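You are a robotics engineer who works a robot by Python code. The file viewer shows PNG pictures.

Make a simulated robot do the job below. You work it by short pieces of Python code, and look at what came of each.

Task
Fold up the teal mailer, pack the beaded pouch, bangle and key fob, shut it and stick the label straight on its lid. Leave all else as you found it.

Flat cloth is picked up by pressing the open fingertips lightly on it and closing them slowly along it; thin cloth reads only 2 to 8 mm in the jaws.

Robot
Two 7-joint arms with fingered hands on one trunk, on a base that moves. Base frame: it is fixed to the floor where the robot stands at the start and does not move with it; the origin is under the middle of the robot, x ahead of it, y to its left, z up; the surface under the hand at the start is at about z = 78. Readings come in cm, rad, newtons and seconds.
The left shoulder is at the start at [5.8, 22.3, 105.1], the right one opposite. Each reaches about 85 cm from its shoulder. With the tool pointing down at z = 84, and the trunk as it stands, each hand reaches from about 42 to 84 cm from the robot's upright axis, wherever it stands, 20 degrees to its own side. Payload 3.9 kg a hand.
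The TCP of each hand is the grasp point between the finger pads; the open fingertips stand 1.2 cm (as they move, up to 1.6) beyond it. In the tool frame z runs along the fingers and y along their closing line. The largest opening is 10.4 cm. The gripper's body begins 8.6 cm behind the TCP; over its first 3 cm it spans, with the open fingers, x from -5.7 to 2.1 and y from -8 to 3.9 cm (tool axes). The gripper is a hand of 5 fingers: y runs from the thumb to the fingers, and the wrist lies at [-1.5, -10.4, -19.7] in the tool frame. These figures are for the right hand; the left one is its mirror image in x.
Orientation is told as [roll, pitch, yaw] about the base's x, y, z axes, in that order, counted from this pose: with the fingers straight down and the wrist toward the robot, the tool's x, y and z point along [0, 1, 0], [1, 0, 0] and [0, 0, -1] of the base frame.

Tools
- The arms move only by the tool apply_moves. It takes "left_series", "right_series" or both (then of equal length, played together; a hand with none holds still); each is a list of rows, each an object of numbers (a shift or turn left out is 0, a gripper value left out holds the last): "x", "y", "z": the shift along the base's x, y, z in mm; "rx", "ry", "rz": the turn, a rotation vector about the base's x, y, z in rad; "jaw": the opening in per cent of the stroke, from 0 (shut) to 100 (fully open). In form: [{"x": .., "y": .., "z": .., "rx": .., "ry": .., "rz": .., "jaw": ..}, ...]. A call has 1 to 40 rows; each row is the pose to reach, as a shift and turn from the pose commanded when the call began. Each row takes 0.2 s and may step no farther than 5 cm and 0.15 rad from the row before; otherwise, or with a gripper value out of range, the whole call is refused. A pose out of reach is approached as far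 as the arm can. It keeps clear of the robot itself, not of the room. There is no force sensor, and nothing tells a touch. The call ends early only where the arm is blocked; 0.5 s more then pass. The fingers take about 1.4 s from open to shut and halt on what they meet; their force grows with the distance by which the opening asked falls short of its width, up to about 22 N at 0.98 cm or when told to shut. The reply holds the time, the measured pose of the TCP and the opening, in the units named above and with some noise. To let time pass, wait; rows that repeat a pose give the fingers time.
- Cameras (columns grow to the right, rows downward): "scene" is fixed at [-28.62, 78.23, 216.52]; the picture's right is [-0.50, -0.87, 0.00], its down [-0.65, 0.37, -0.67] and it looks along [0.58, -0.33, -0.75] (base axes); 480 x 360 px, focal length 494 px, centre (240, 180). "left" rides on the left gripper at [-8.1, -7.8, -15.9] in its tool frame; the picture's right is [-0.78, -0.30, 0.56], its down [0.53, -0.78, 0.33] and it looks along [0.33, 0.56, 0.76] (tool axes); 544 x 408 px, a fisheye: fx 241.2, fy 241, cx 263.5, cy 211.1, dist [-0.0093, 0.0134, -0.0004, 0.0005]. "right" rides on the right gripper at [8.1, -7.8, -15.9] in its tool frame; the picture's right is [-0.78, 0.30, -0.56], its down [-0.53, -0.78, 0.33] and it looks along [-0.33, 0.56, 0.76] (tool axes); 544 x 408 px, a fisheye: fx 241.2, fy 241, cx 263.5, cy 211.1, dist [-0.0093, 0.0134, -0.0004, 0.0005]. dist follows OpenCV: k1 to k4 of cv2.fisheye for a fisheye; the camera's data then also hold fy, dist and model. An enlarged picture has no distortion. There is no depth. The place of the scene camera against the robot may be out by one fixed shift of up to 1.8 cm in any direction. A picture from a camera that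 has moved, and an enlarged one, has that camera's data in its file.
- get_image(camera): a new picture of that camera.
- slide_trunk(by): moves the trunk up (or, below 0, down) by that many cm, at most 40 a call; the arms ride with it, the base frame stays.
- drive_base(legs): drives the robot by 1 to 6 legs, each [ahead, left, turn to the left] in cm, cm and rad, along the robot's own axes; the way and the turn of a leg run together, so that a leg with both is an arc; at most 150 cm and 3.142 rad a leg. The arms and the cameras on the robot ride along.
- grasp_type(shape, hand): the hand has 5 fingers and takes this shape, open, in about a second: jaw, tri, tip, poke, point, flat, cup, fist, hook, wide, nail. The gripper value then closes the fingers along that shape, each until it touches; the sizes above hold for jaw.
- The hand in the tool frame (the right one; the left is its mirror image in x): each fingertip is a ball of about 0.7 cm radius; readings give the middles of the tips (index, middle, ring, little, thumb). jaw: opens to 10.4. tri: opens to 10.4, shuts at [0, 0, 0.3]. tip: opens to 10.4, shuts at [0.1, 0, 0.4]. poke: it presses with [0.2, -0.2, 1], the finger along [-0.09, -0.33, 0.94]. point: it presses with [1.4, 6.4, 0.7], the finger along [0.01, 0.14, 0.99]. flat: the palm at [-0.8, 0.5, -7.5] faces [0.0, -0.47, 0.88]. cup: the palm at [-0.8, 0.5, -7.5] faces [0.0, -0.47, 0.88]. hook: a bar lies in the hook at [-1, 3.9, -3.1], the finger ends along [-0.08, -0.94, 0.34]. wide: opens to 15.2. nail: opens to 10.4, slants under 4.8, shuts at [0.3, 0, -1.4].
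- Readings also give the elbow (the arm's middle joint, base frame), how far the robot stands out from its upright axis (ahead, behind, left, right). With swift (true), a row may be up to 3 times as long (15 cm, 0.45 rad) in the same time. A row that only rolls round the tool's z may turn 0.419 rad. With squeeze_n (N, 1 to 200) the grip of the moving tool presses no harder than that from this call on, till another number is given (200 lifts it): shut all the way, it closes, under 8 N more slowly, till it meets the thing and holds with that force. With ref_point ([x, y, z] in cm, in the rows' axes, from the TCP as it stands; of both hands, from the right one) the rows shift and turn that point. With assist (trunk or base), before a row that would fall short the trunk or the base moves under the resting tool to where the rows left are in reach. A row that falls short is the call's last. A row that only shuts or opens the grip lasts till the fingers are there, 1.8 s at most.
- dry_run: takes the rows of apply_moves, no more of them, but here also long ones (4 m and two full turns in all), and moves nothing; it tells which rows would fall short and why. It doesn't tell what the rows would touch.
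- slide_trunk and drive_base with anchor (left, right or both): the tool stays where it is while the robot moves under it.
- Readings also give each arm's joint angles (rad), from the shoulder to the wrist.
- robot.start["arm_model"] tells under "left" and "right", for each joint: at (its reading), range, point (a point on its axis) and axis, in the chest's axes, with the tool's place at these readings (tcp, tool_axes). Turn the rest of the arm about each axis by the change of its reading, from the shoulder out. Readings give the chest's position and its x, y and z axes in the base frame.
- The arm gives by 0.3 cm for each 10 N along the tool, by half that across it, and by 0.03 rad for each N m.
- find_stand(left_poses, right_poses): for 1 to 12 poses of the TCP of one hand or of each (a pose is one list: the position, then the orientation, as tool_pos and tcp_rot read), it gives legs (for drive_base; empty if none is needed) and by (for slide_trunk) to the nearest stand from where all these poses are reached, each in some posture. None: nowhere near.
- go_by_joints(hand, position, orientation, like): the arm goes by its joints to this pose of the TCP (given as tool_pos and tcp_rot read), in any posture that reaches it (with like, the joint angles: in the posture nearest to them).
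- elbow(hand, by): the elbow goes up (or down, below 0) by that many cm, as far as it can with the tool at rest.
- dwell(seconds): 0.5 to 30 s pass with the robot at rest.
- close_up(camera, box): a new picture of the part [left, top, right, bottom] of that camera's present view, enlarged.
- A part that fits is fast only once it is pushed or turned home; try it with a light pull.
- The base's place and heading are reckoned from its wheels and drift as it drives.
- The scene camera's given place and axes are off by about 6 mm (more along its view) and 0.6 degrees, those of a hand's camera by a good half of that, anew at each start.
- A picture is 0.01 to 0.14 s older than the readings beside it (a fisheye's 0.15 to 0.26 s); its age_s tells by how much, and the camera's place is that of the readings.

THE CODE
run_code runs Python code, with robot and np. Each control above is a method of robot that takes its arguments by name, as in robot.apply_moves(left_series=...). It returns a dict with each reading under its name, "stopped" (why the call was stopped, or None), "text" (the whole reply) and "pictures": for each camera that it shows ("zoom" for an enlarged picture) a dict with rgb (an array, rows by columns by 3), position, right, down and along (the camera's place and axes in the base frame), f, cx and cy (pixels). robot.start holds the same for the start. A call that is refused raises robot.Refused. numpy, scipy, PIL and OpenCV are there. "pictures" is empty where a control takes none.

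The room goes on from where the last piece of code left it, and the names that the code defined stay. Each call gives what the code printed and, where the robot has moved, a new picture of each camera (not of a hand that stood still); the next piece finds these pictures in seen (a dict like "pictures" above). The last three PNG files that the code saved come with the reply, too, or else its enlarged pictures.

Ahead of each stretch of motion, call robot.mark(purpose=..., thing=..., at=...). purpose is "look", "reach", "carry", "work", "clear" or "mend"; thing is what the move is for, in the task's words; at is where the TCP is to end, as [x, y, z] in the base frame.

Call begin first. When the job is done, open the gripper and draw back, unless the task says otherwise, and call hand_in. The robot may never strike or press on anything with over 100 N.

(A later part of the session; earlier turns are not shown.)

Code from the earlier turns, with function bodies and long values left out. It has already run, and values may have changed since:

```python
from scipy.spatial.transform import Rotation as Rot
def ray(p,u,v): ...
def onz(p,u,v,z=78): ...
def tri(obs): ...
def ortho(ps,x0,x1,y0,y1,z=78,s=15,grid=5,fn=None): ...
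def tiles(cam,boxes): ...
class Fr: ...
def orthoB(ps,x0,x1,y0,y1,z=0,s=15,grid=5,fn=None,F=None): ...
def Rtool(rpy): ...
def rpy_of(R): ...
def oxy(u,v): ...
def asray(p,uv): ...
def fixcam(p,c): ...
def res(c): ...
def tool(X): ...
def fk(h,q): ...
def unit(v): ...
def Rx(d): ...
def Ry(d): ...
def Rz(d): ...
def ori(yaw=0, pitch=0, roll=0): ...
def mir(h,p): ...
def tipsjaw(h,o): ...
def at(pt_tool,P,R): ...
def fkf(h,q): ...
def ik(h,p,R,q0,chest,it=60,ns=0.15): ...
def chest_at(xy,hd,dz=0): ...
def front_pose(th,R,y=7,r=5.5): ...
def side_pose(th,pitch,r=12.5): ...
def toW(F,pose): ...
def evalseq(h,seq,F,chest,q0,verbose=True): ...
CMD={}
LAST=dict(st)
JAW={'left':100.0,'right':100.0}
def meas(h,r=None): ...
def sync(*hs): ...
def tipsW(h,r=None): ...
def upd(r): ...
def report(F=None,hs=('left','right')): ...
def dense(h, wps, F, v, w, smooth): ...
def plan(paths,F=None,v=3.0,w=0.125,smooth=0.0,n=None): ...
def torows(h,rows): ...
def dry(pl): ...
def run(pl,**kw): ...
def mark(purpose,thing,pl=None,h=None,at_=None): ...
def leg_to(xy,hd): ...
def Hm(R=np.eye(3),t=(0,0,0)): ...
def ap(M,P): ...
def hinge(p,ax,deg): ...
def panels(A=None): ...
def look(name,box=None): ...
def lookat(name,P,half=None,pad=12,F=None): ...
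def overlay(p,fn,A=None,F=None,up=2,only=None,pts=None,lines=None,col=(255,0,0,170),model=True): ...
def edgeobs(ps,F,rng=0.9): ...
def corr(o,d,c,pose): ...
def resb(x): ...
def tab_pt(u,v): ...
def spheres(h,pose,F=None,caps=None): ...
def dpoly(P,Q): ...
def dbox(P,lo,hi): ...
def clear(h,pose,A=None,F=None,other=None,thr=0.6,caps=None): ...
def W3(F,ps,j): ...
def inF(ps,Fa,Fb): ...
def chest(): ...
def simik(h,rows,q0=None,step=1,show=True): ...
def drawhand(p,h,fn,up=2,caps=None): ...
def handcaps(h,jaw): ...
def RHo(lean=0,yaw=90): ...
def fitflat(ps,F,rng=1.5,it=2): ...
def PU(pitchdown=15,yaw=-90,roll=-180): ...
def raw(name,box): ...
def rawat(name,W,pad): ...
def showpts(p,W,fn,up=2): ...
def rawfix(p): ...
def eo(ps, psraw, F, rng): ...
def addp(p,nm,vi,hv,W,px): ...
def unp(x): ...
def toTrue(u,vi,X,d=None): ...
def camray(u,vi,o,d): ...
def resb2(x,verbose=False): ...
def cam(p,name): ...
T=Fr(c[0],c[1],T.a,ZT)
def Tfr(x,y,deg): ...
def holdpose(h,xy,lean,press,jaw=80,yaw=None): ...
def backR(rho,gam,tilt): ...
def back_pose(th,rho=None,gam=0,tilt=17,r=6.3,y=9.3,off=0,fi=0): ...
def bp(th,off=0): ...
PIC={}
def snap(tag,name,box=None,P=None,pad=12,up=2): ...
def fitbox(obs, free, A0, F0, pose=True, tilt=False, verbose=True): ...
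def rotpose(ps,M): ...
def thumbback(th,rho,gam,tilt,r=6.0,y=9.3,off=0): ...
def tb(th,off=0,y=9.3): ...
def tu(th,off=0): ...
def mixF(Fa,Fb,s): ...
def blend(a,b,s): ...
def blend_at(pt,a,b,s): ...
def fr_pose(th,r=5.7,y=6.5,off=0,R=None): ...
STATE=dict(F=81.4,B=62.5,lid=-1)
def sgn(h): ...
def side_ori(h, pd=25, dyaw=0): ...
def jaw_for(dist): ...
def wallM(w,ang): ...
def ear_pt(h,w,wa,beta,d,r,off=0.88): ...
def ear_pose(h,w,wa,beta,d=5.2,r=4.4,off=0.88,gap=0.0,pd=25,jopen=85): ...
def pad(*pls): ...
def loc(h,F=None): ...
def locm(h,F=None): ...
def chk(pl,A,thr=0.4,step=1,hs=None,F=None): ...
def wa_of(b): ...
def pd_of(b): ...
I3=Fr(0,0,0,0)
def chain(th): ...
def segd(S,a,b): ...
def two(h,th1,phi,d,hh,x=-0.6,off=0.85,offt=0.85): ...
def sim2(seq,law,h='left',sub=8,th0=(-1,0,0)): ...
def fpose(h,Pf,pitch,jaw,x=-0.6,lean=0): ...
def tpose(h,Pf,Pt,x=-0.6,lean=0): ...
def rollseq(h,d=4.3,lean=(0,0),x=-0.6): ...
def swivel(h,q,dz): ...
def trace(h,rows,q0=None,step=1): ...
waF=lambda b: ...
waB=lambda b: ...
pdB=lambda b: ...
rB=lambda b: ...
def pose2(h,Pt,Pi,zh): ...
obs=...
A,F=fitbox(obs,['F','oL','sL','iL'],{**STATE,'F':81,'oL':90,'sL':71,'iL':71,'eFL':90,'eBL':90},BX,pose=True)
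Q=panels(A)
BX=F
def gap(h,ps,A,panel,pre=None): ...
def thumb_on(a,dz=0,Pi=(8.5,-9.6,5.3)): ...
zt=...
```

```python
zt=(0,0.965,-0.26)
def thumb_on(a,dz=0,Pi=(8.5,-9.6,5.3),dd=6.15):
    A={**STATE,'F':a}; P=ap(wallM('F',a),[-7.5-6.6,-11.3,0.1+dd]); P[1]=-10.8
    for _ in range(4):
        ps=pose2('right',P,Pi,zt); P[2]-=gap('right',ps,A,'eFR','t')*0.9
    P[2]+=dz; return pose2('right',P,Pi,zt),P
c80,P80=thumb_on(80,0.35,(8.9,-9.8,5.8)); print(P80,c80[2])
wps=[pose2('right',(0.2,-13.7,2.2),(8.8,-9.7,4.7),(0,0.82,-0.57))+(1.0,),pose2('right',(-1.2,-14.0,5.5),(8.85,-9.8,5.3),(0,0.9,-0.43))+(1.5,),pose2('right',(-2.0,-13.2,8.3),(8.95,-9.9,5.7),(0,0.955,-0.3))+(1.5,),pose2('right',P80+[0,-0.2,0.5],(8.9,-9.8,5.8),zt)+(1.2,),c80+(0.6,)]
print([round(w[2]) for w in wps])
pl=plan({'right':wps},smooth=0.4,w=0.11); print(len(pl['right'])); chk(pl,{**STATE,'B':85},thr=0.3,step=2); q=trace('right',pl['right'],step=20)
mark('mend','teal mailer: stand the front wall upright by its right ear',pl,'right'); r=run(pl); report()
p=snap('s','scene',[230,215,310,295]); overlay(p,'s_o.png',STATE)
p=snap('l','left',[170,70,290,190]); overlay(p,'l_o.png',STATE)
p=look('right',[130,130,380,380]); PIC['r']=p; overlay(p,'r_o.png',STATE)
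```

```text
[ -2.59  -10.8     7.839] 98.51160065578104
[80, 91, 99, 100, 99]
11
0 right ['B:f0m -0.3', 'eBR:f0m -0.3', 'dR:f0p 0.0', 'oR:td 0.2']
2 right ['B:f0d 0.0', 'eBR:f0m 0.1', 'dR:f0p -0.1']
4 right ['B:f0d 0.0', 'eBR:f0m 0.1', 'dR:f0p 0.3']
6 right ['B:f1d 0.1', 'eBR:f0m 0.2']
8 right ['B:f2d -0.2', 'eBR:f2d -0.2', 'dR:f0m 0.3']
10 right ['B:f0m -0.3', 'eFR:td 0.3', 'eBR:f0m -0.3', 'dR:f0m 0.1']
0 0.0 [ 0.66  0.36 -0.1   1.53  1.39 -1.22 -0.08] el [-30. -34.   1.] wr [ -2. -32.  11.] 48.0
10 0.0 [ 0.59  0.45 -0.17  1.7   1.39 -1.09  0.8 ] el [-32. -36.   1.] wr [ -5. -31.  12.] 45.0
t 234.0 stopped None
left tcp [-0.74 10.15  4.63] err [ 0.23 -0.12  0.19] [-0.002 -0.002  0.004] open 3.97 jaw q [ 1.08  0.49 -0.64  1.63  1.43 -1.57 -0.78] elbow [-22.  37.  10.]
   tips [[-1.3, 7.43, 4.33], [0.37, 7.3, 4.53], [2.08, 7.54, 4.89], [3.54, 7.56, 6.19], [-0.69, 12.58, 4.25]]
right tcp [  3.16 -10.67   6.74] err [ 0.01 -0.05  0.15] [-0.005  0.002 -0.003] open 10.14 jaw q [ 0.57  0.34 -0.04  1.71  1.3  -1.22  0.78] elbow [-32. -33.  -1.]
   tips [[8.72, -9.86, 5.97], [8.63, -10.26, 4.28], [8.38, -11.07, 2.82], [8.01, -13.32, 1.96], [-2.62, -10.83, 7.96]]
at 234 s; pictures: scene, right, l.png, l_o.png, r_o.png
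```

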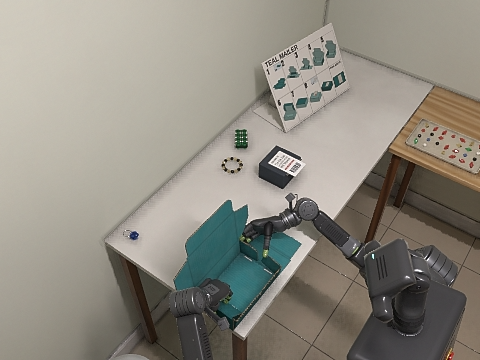

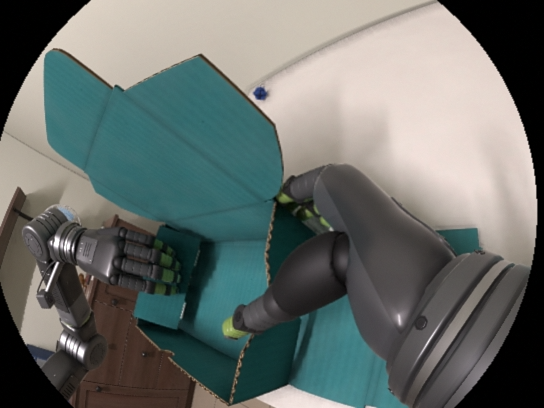

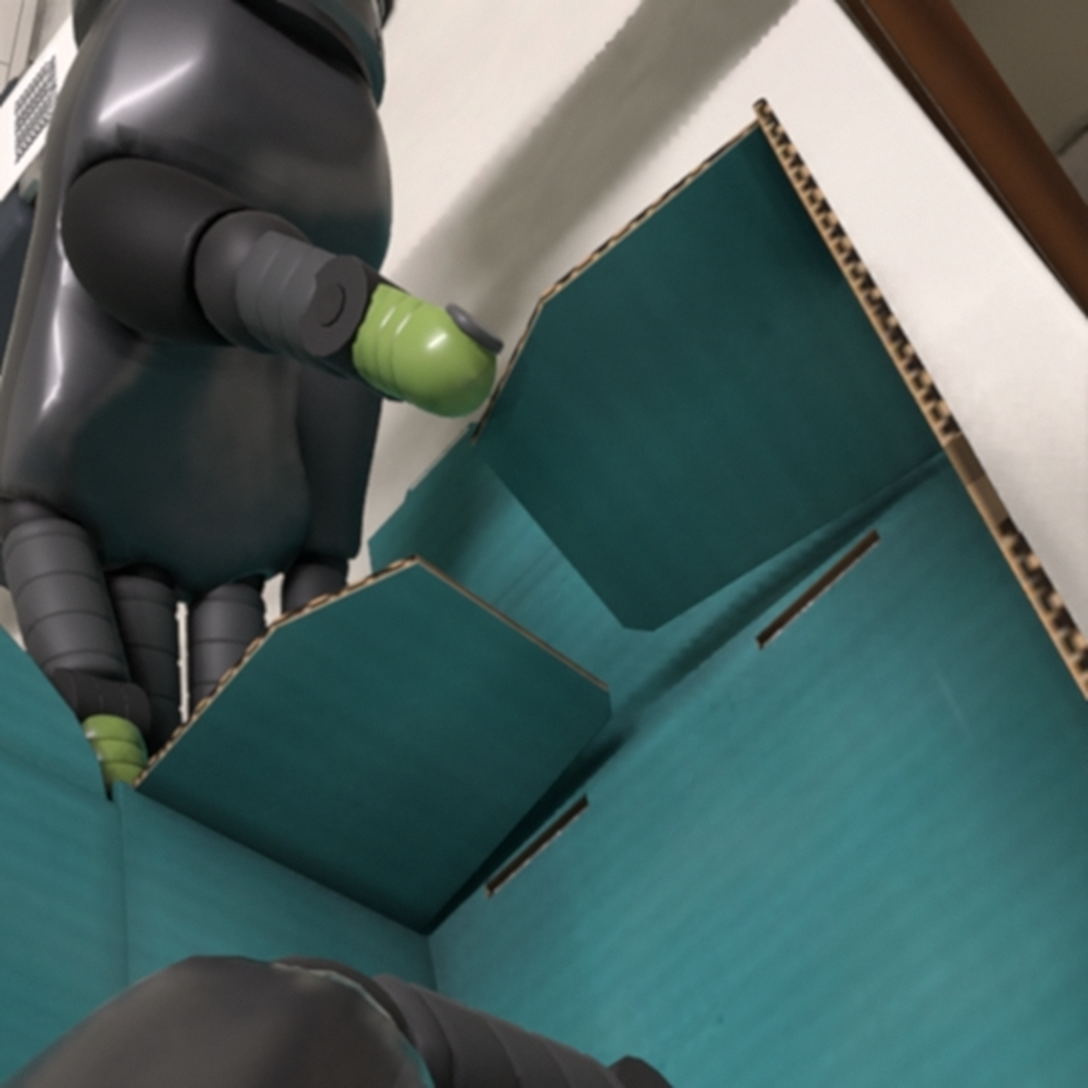

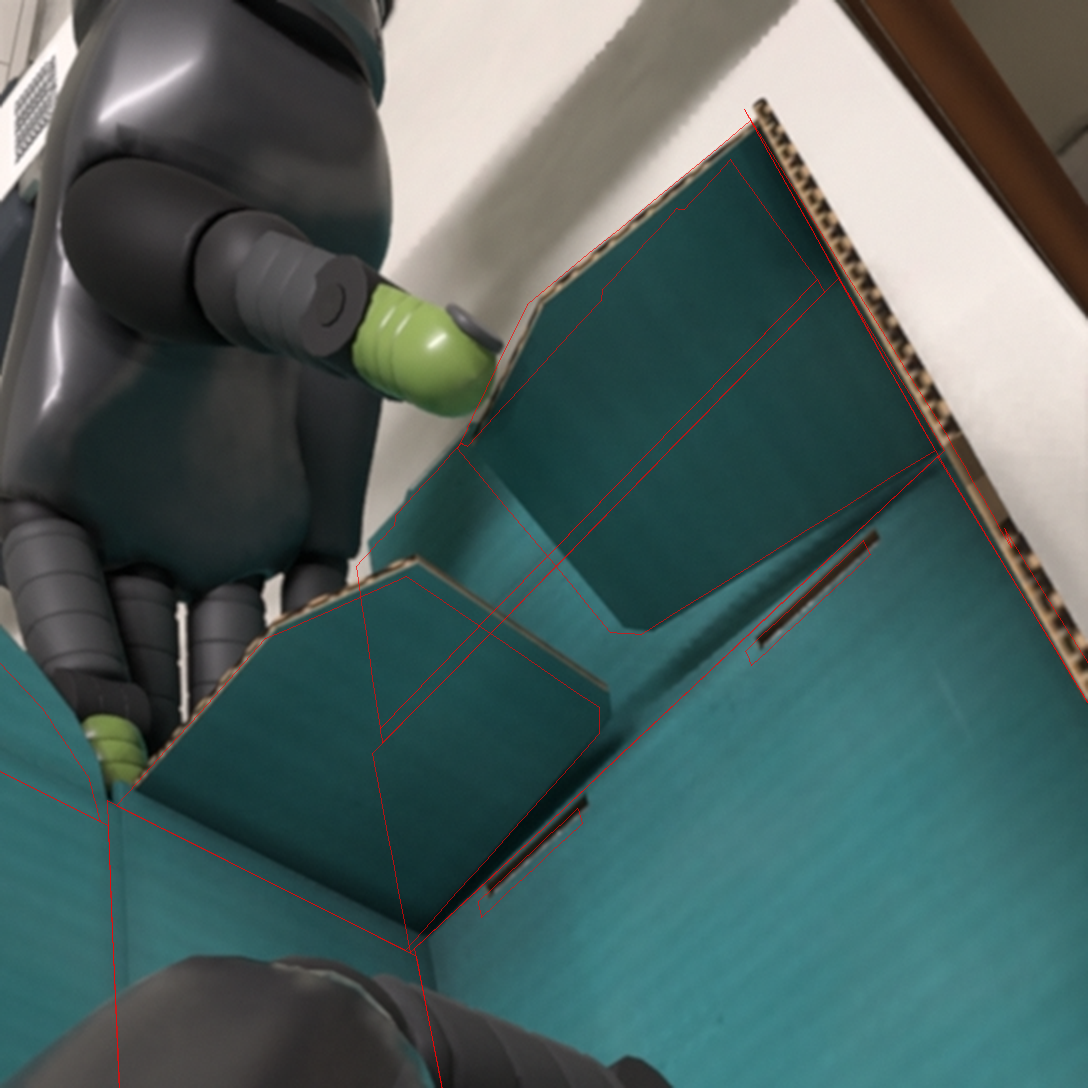

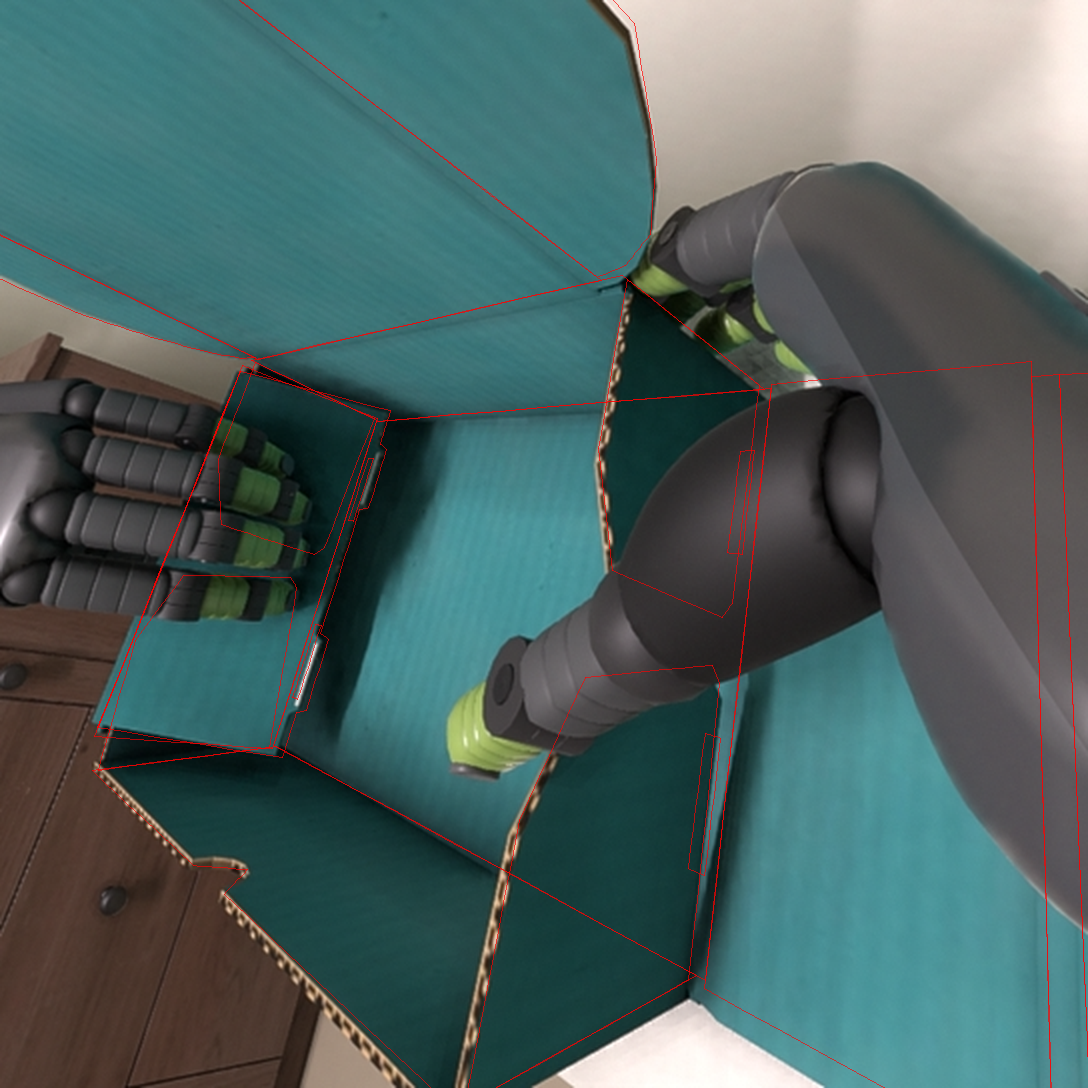

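```python
obs=[('l','F',6,760,102),('l','eFR',3,476,440),('l','eFR',2,625,628),('l','eFR',4,542,302),('l','B',3,118,785),('l','eBR',3,416,560),('l','eBR',2,608,690),('l','base',1,430,935),
('r','F',2,97,767),('r','iL',0,95,717),('r','iL',11,277,750),('r','iL',1,243,370),('r','B',3,627,283),('r','base',0,695,990)]
A,F=fitbox(obs,['F','B','eFR','eBR','sL','iL'],STATE,BX,pose=True); BX=F; STATE.update({k:A[k] for k in ('F','B','eFR','eBR')})
pL=tpose('left',*two('left',89,128,4.6,4.3),x=-0.8,lean=2)[0]; print(pL[0].round(2),pL[2],loc('left')[0].round(2))
c=[thumb_on(a,dz,(x,-9.8,5.75))[0] for a,dz,x in ((81,-0.1,8.9),(85,-0.2,8.8),(89,-0.2,8.7))]; print([round(x[2]) for x in c])
plL=plan({'left':[pL]},n=4); plR=plan({'right':[x+(0.3,) for x in c]},smooth=0.3,n=7)
pl=pad(plL,{'right':[(*CMD['right'],JAW['right'])]*1+plR['right']})
mark('mend','teal mailer: stand the front wall upright by its right ear',pl,'right'); r=run(pl); report()
A={**STATE,'F':89,'sL':64,'iL':64}
p=snap('l','left',[170,70,380,280]); overlay(p,'l_o.png',A)
p=look('right',[130,130,380,380]); PIC['r']=p; overlay(p,'r_o.png',A)
```

```text
l F 6 0.07;  l eFR 3 0.08;  l eFR 2 0.01;  l eFR 4 0.09;  l B 3 0.04;  l eBR 3 0.02;  l eBR 2 0.02;  l base 1 0.13;  r F 2 0.21;  r iL 0 0.11;  r iL 11 0.12;  r iL 1 0.21;  r B 3 0.06;  r base 0 0.06;
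pose in T [ 11.01 -11.7   -0.01] -1.8 tilt [0. 0.] {'F': np.float64(80.1), 'B': np.float64(86.2), 'eFR': np.float64(86.4), 'eBR': np.float64(86.5), 'sL': np.float64(58.2), 'iL': np.float64(80.7)}
[-1.06  9.75  5.28] 40.05595318562206 [-1.15 10.21  4.45]
[97, 90, 84]
t 236.9 stopped None
left tcp [-0.93  9.71  5.06] err [ 0.13 -0.04 -0.22] [ 0.006 -0.004 -0.003] open 4.11 jaw q [ 1.    0.49 -0.54  1.59  1.56 -1.52 -0.89] elbow [-24.  37.   9.]
   tips [[-1.48, 6.92, 5.22], [0.17, 6.89, 5.52], [1.81, 7.03, 5.77], [3.22, 7.44, 6.97], [-0.93, 12.16, 4.12]]
right tcp [  3.58 -10.76   5.97] err [-0.07 -0.12  0.07] [-0.001  0.01  -0.009] open 8.84 jaw q [ 0.52  0.33 -0.03  1.72  1.3  -1.16  0.68] elbow [-33. -33.  -1.]
   tips [[8.65, -9.83, 5.73], [8.4, -10.31, 4.12], [8.32, -11.08, 2.63], [8.05, -12.98, 1.63], [-1.5, -10.73, 6.59]]
at 237 s; pictures: scene, right, left, l.png, l_o.png, r_o.png
```

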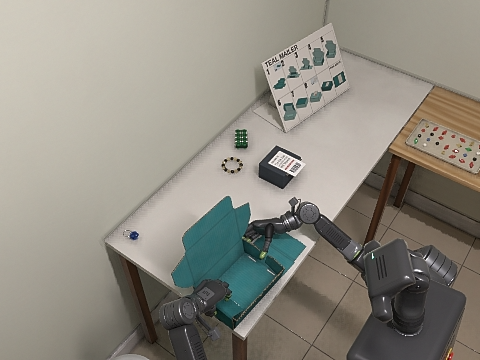

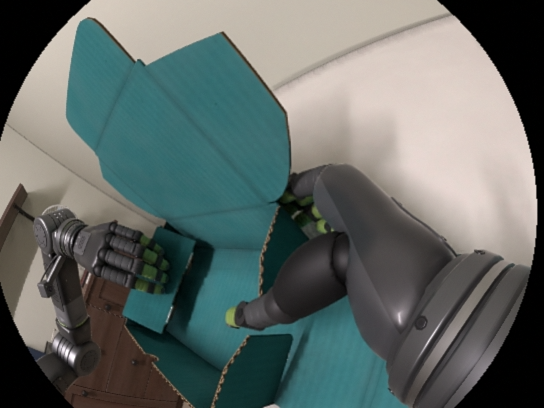

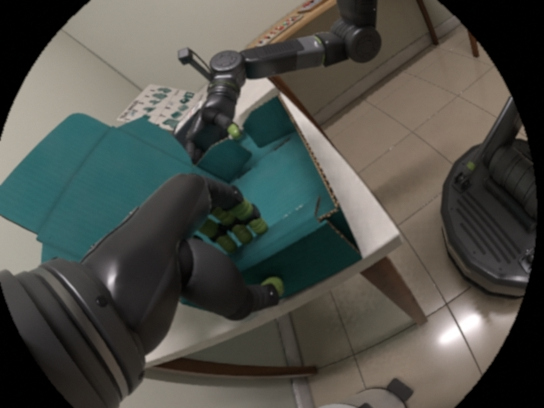

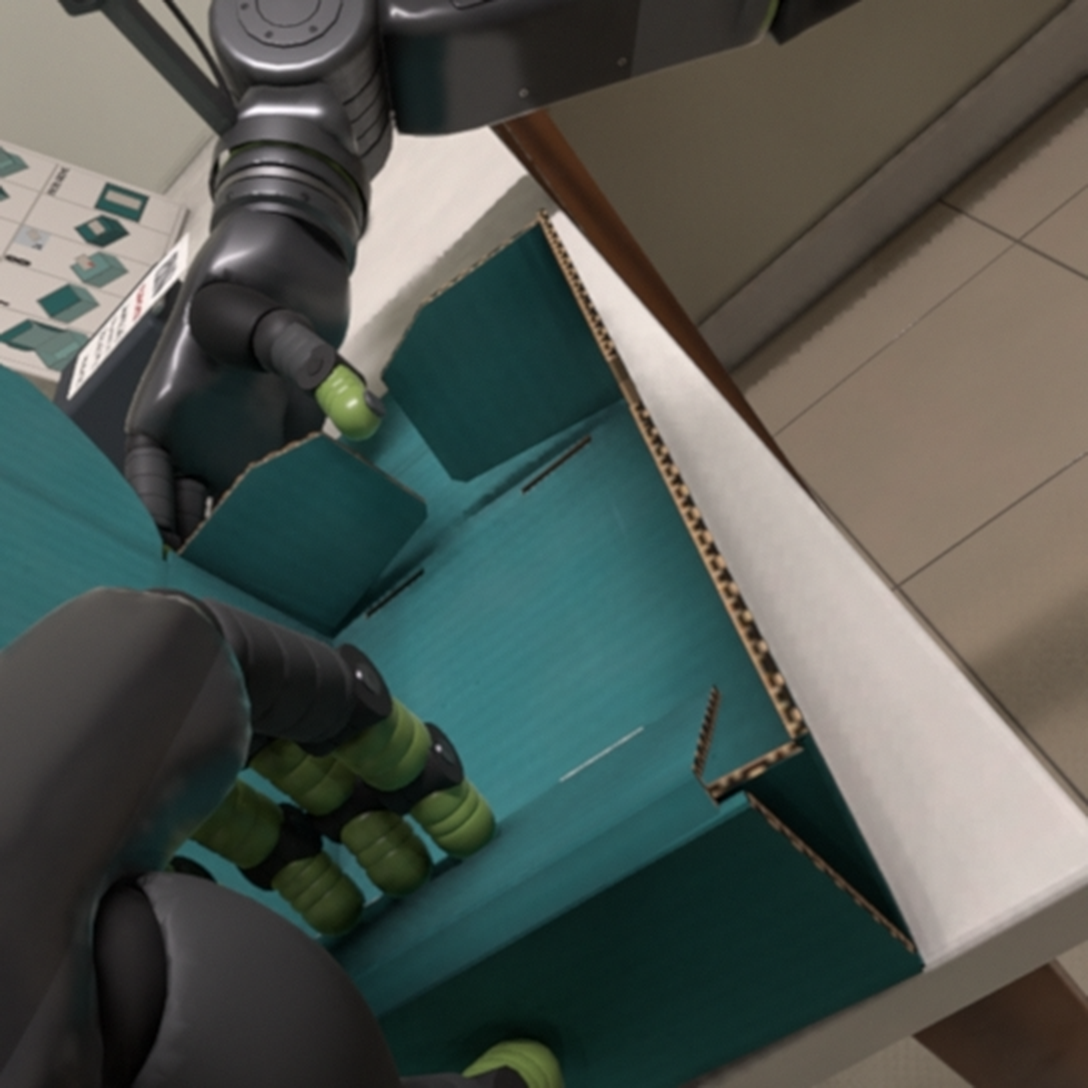

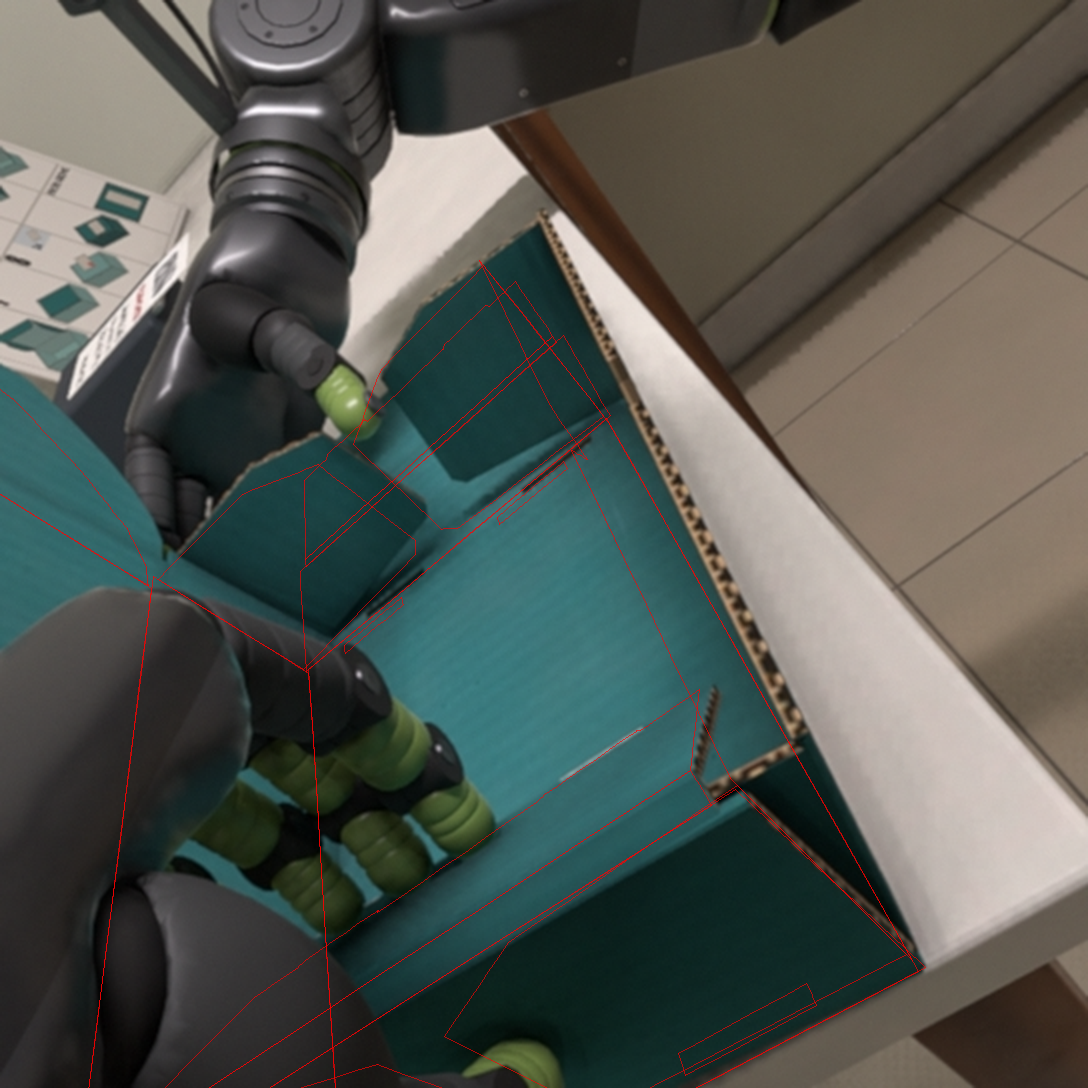

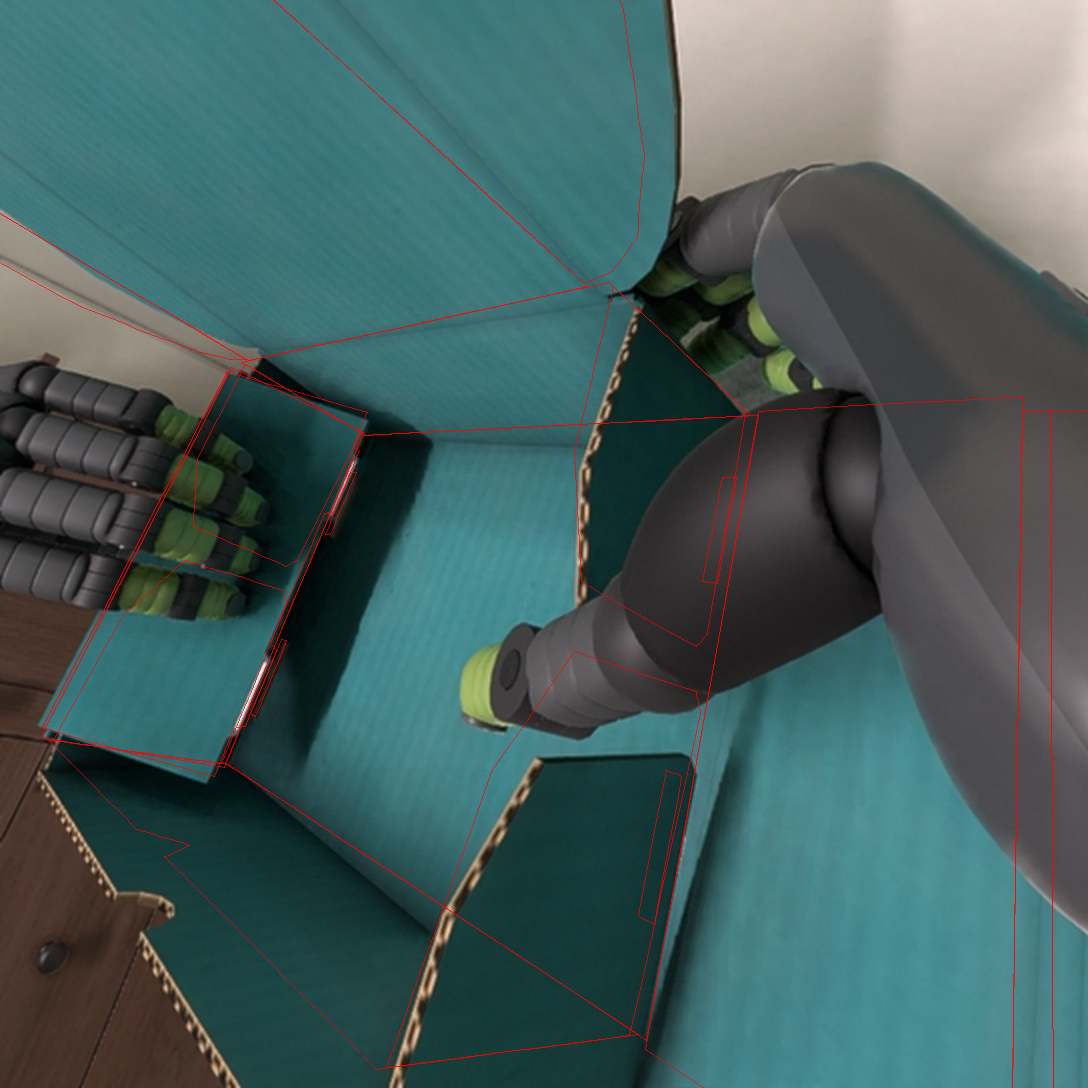

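```python
obs=[('l','F',6,543,213),('l','F',2,800,735),('l','eFR',3,383,377),('l','eFR',2,455,479),('l','eFR',4,420,306),('l','B',3,170,550),('l','eBR',3,320,434),('l','eBR',2,425,503),('l','base',1,335,637),('l','oL',0,922,966),('l','iL',11,716,688),('l','oL',3,748,796),
('r','F',2,40,777),('r','iL',0,40,725),('r','iL',11,207,782),('r','iL',1,238,368),('r','B',3,637,297),('r','eFR',3,538,762),('r','eFR',2,685,755),('r','B',2,260,352)]
A,F=fitbox(obs,['F','B','eFR','eBR','oL','iL'],{**STATE,'sL':64,'iL':64},BX,pose=True); BX=F; STATE.update({k:A[k] for k in ('F','B','eFR','eBR','oL')}); STATE['sL']=STATE['iL']=(A['sL']+A['iL'])/2
report(); Q=panels(STATE)
for n in ('eFR','eBR'): print(n,Q[n].round(2).tolist())
p=snap('s','scene',[165,190,325,360]); overlay(p,'s_o.png',STATE)
print(T.l(BX.w(Q['base'])).round(1))
```

```text
l F 6 0.21;  l F 2 0.14;  l eFR 3 0.14;  l eFR 2 0.09;  l eFR 4 0.09;  l B 3 0.06;  l eBR 3 0.04;  l eBR 2 0.05;  l base 1 0.18;  l oL 0 0.09;  l iL 11 0.03;  l oL 3 0.13;  r F 2 0.28;  r iL 0 0.06;  r iL 11 0.13;  r iL 1 0.28;  r B 3 0.08;  r eFR 3 0.06;  r eFR 2 0.12;  r B 2 0.13;
pose in T [ 10.32 -12.23  -0.02] -5.0 tilt [ 0. -0.] {'F': np.float64(81.2), 'B': np.float64(80.9), 'eFR': np.float64(85.5), 'eBR': np.float64(87.9), 'oL': np.float64(86.5), 'iL': np.float64(66.9)}
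t 236.9 stopped None
left tcp [-0.84 10.23  5.07] err [ 0.13 -0.03 -0.22] [ 0.006 -0.004 -0.003] open 4.11 jaw q [ 1.    0.49 -0.54  1.59  1.56 -1.52 -0.89] elbow [-26.  36.   9.]
   tips [[-1.22, 7.42, 5.23], [0.43, 7.47, 5.53], [2.05, 7.71, 5.77], [3.44, 8.19, 6.98], [-0.97, 12.67, 4.12]]
right tcp [ 4.81 -9.95  5.98] err [-0.06 -0.13  0.07] [-0.002  0.01  -0.009] open 8.84 jaw q [ 0.52  0.33 -0.03  1.72  1.3  -1.16  0.68] elbow [-30. -34.  -1.]
   tips [[9.83, -8.74, 5.73], [9.6, -9.23, 4.13], [9.57, -10.01, 2.64], [9.41, -11.92, 1.64], [-0.26, -10.21, 6.6]]
eFR [[-7.55, -11.3, 0.4], [-1.04, -11.81, 1.41], [-0.66, -11.85, 1.87], [-1.38, -11.85, 6.47], [-4.04, -11.65, 7.37], [-8.57, -11.3, 6.97]]
eBR [[7.55, -11.3, 0.4], [1.04, -11.55, 1.44], [0.65, -11.56, 1.91], [1.39, -11.56, 6.5], [4.06, -11.47, 7.39], [8.6, -11.3, 6.96]]
[[  1.8 -23.1   0.1]
 [ 16.8 -24.4   0.1]
 [ 18.8  -1.4   0.1]
 [  3.8  -0.1   0.1]]
at 237 s; pictures: s.png, s_o.png
```

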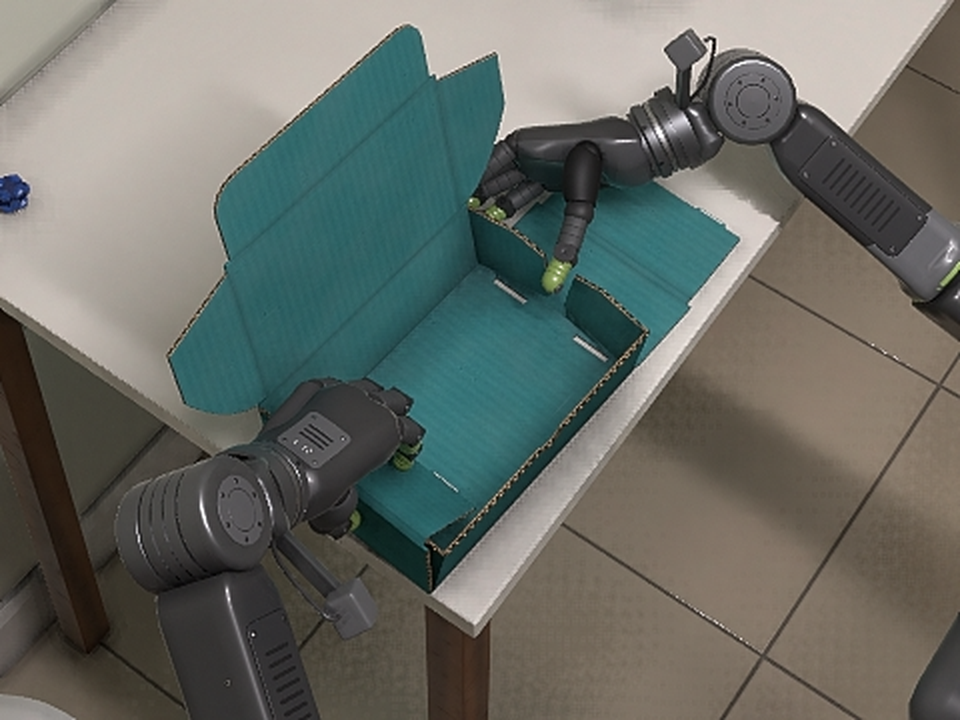

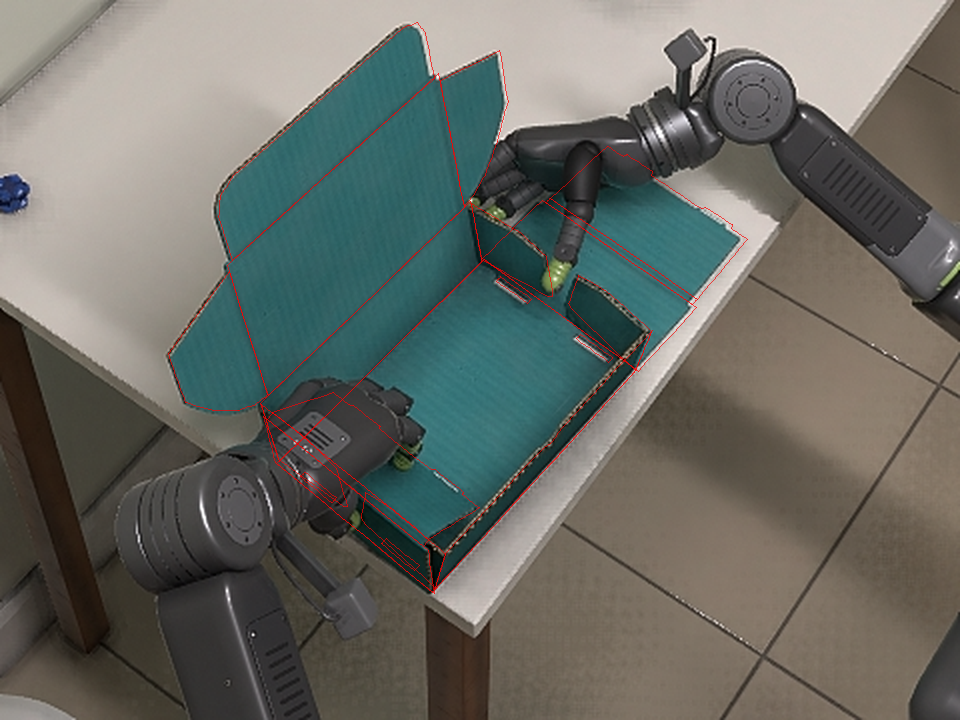

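```python
ps=pose2('right',(-0.3,-10.6,8.3),(10.3,-9.3,6.0),zt); print(ps[2],clear('right',W3(BX,ps,ps[2]),STATE,thr=0.7))
pl=plan({'right':[ps+(0.8,)]},n=4)
mark('mend','teal mailer: stand the front wall upright by its right ear',pl,'right'); r=run(pl)
r=upd(robot.grasp_type(shape='wide',hand='right')); report(); print(LAST['right_fingertips'])
p=look('right',[100,100,400,400]); PIC['r']=p; overlay(p,'r_o.png',STATE)
```

```text
90.89214473639203 ['B:f0m 0.7', 'eBR:f0m 0.7', 'dR:f0p 0.2']
t 239.1 stopped None
left tcp [-0.84 10.23  5.09] err [ 0.13 -0.03 -0.2 ] [ 0.006 -0.004 -0.003] open 4.06 jaw q [ 1.    0.49 -0.54  1.59  1.56 -1.52 -0.88] elbow [-26.  36.   9.]
   tips [[-1.28, 7.44, 5.38], [0.47, 7.44, 5.42], [2.05, 7.71, 5.79], [3.44, 8.19, 7.0], [-0.95, 12.56, 4.14]]
right tcp [  5.07 -10.35   6.98] err [ 0.07 -0.08  0.06] [-0.004 -0.001 -0.002] open 14.97 wide q [ 0.56  0.35 -0.04  1.74  1.27 -1.22  0.86] elbow [-29. -35.  -1.]
   tips [[13.31, -10.62, 5.76], [12.6, -11.01, 4.11], [12.53, -11.8, 2.62], [11.64, -14.13, 1.64], [-2.74, -12.5, 9.39]]
[[0.66, 8.21, -1.26], [-1.15, 7.92, -1.14], [-2.77, 8.17, -1.53], [-4.51, 7.35, -3.4], [-0.09, -8.33, -1.4]]
at 239 s; pictures: scene, right, r_o.png
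```

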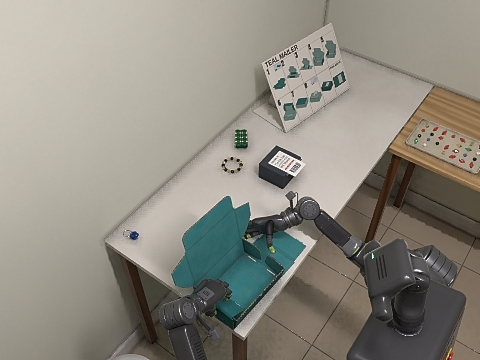

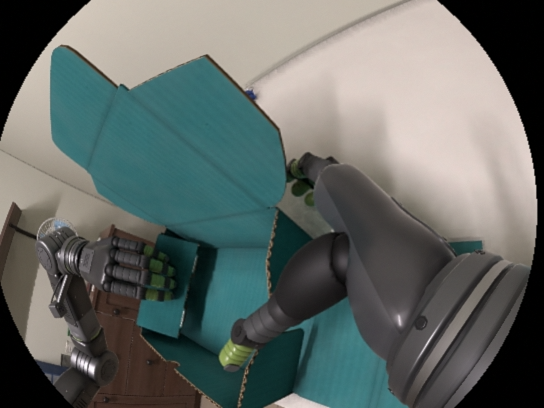

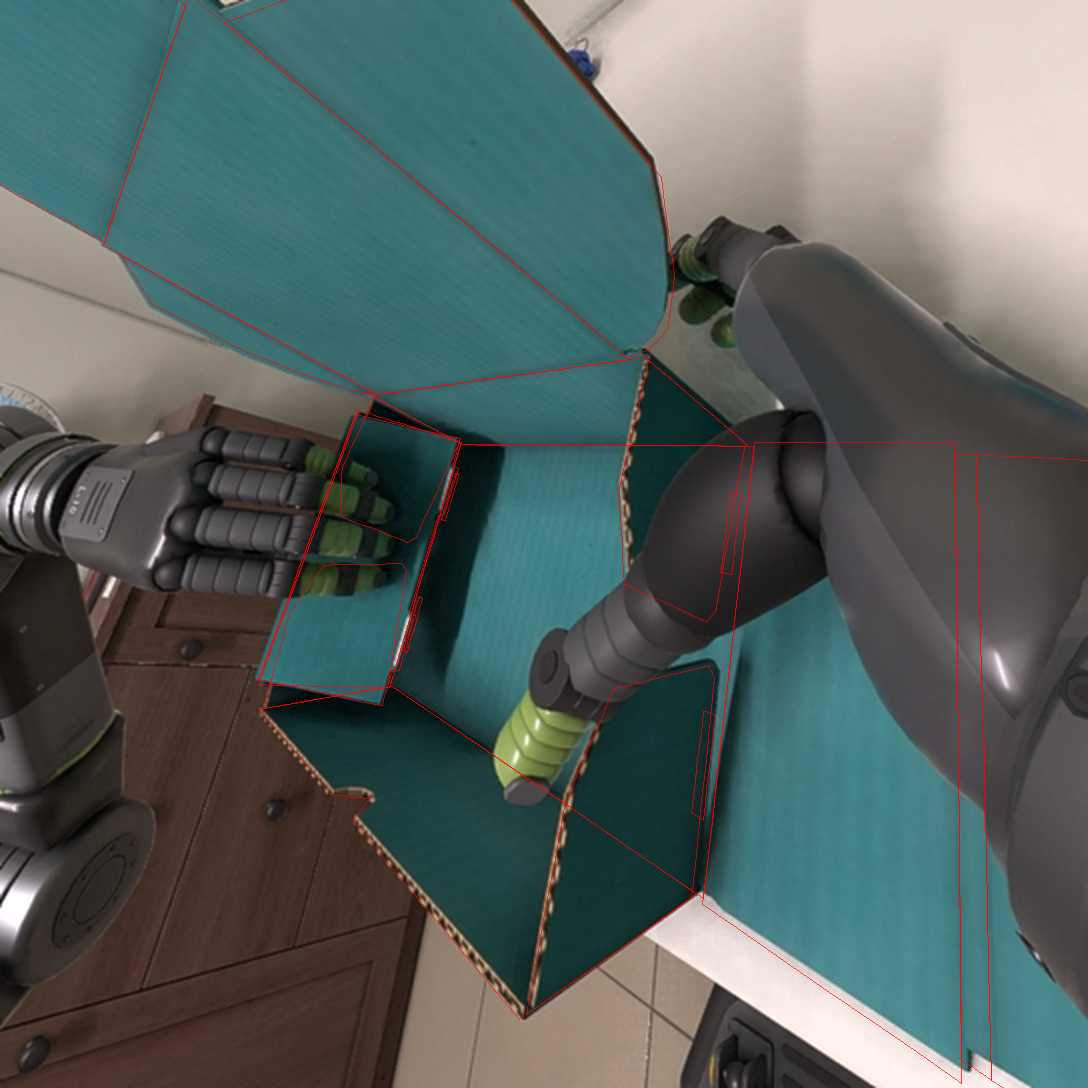

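```python
STROKE={'left':10.4,'right':15.2}; JAW['right']=15.2/0.104
def torows(h,rows):
    p0,Rc=CMD[h]; o=[]
    for p,R,j in rows:
        d=(p-p0)*10; rv=Rot.from_matrix(R@Rc.T).as_rotvec()
        o.append(dict(x=float(d[0]),y=float(d[1]),z=float(d[2]),rx=float(rv[0]),ry=float(rv[1]),rz=float(rv[2]),jaw=float(np.clip(j*10.4/STROKE[h],0,100))))
    return o
def tipsjaw(h,o):
    s=o/10.4
    a=np.array([[0.6,0.7,0.4],[-1.1,0.7,0.4],[-2.7,0.8,0],[-4.2,1,-1.2],[0,-0.8,0.3]])
    b=np.array([[0.6,5.9,0.3],[-1.1,5.9,0.4],[-2.8,6,0],[-4.3,5.7,-1.9],[0,-5.95,0.2]])
    if s<=1: return mir(h,a+(b-a)*s)
    c=np.array([[0.66,8.25,-1.26],[-1.15,8.1,-1.14],[-2.77,8.2,-1.53],[-4.5,7.5,-3.4],[-0.05,-8.35,-1.4]]); u=(o-10.4)/4.8
    t=b+(c-b)*u; t[:,2]=b[:,2]+(c-b)[:,2]*(0.6*u+0.4*u*u); return mir(h,t)
def jaw_for(dist): return float(np.clip((dist-1.5)/10.35*100,0,146))
def span(a,b,gf,dz=0,dd=3.5,yi=-10.5,zi=5.7,yt=-11.05):
    A={**STATE,'F':a,'B':b}; P=ap(wallM('F',a),[-7.5-7.4,-11.3,0.1+dd]); P[1]=yt; Pi=np.array([9.5,yi,zi])
    for _ in range(6):
        ps=pose2('right',P,Pi,zt); P[2]-=gap('right',ps,A,'eFR','t')*0.9; Pi[0]+=(gf-gap('right',ps,A,'B','f'))*0.9
    P[2]+=dz; return pose2('right',P,Pi,zt),P,Pi,A
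for a,b,gf in ((81,81,0.35),(87,81,0.5),(92,81,0.4),(92,87.5,0)):
    ps,P,Pi,A=span(a,b,gf); print(a,b,P.round(2),Pi.round(2),round(ps[2]),(tipsjaw('right',ps[2]*.104)@ps[1].T+ps[0]).round(1)[1:4].tolist(),clear('right',W3(BX,ps,ps[2]),A,thr=0.6),(ps[0]+ps[1]@[-1.5,-10.4,-19.7]).round(1))
```

```text
81 81 [ -5.2  -11.05   7.95] [ 11.09 -10.5    5.7 ] 144 [[10.6, -10.9, 4.0], [10.5, -11.7, 2.5], [9.6, -13.9, 1.5]] ['B:f0m 0.2', 'eFR:td -0.0', 'eBR:f0m 0.2', 'dR:f0m 0.1'] [ -6.5 -29.2  11.6]
87 81 [ -4.39 -11.05   7.67] [ 10.9 -10.5   5.7] 134 [[10.5, -10.9, 4.0], [10.4, -11.7, 2.5], [9.6, -13.9, 1.5]] ['B:f0m 0.4', 'eFR:td -0.0', 'eBR:f0m 0.4', 'dR:f0m 0.2'] [ -6.1 -29.7  11.5]
92 81 [ -3.74 -11.05   7.37] [ 10.52 -10.5    5.7 ] 124 [[10.2, -10.9, 4.0], [10.0, -11.7, 2.5], [9.4, -13.9, 1.5]] ['B:f0m 0.4', 'eFR:td -0.0', 'eBR:f0m 0.4', 'dR:f0m 0.3'] [ -6.  -30.   11.3]
92 87.5 [ -3.74 -11.05   7.37] [  8.94 -10.5    5.7 ] 109 [[8.6, -10.8, 4.0], [8.5, -11.7, 2.5], [8.0, -13.9, 1.6]] ['B:f1d -0.0', 'eFR:td -0.0', 'eBR:f1d -0.0', 'dR:f0m 0.4'] [ -6.6 -30.5  11.6]
at 239 s; pictures: none, as the robot has not moved
```

```python
w=[span(81,81,0.4,0.55,zi=5.5)[0]+(1.0,),span(81,81,0.45,-0.1,zi=5.5)[0]+(0.4,),span(86.5,81,0.55,-0.15,zi=5.5)[0]+(0.4,),span(91.5,81,0.5,-0.35,zi=5.5)[0]+(0.4,)]
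pl=plan({'right':w},smooth=0.3); print(len(pl['right'])); chk({'right':pl['right'][:4]},STATE,thr=0.3)
mark('mend','teal mailer: stand the front wall upright by its right ear',pl,'right'); r=run(pl); report()
A={**STATE,'F':91}
p=snap('l','left',[170,70,380,280]); overlay(p,'l_o.png',A)
p=look('right',[100,100,400,400]); PIC['r']=p; overlay(p,'r_o.png',A)
```

```text
7
1 right ['dR:f0p 0.1']
2 right ['dR:f0p 0.1']
3 right ['eFR:td -0.1', 'dR:f0p 0.2']
t 241.1 stopped None
left tcp [-0.84 10.23  5.1 ] err [ 0.13 -0.03 -0.19] [ 0.006 -0.004 -0.003] open 4.15 jaw q [ 1.01  0.49 -0.54  1.59  1.56 -1.52 -0.89] elbow [-26.  36.   9.]
   tips [[-1.34, 7.29, 5.26], [0.38, 7.39, 5.5], [2.05, 7.71, 5.8], [3.44, 8.19, 7.01], [-0.95, 12.56, 4.15]]
right tcp [  3.27 -10.51   6.1 ] err [-0.11 -0.13  0.24] [-0.008  0.008 -0.003] open 13.37 wide q [ 0.43  0.34 -0.01  1.87  1.19 -1.1   0.83] elbow [-33. -35.  -2.]
   tips [[10.48, -10.8, 5.68], [10.39, -11.16, 4.01], [10.18, -12.04, 2.6], [9.63, -14.32, 1.65], [-4.06, -11.28, 7.7]]
at 241 s; pictures: scene, right, l.png, l_o.png, r_o.png
```

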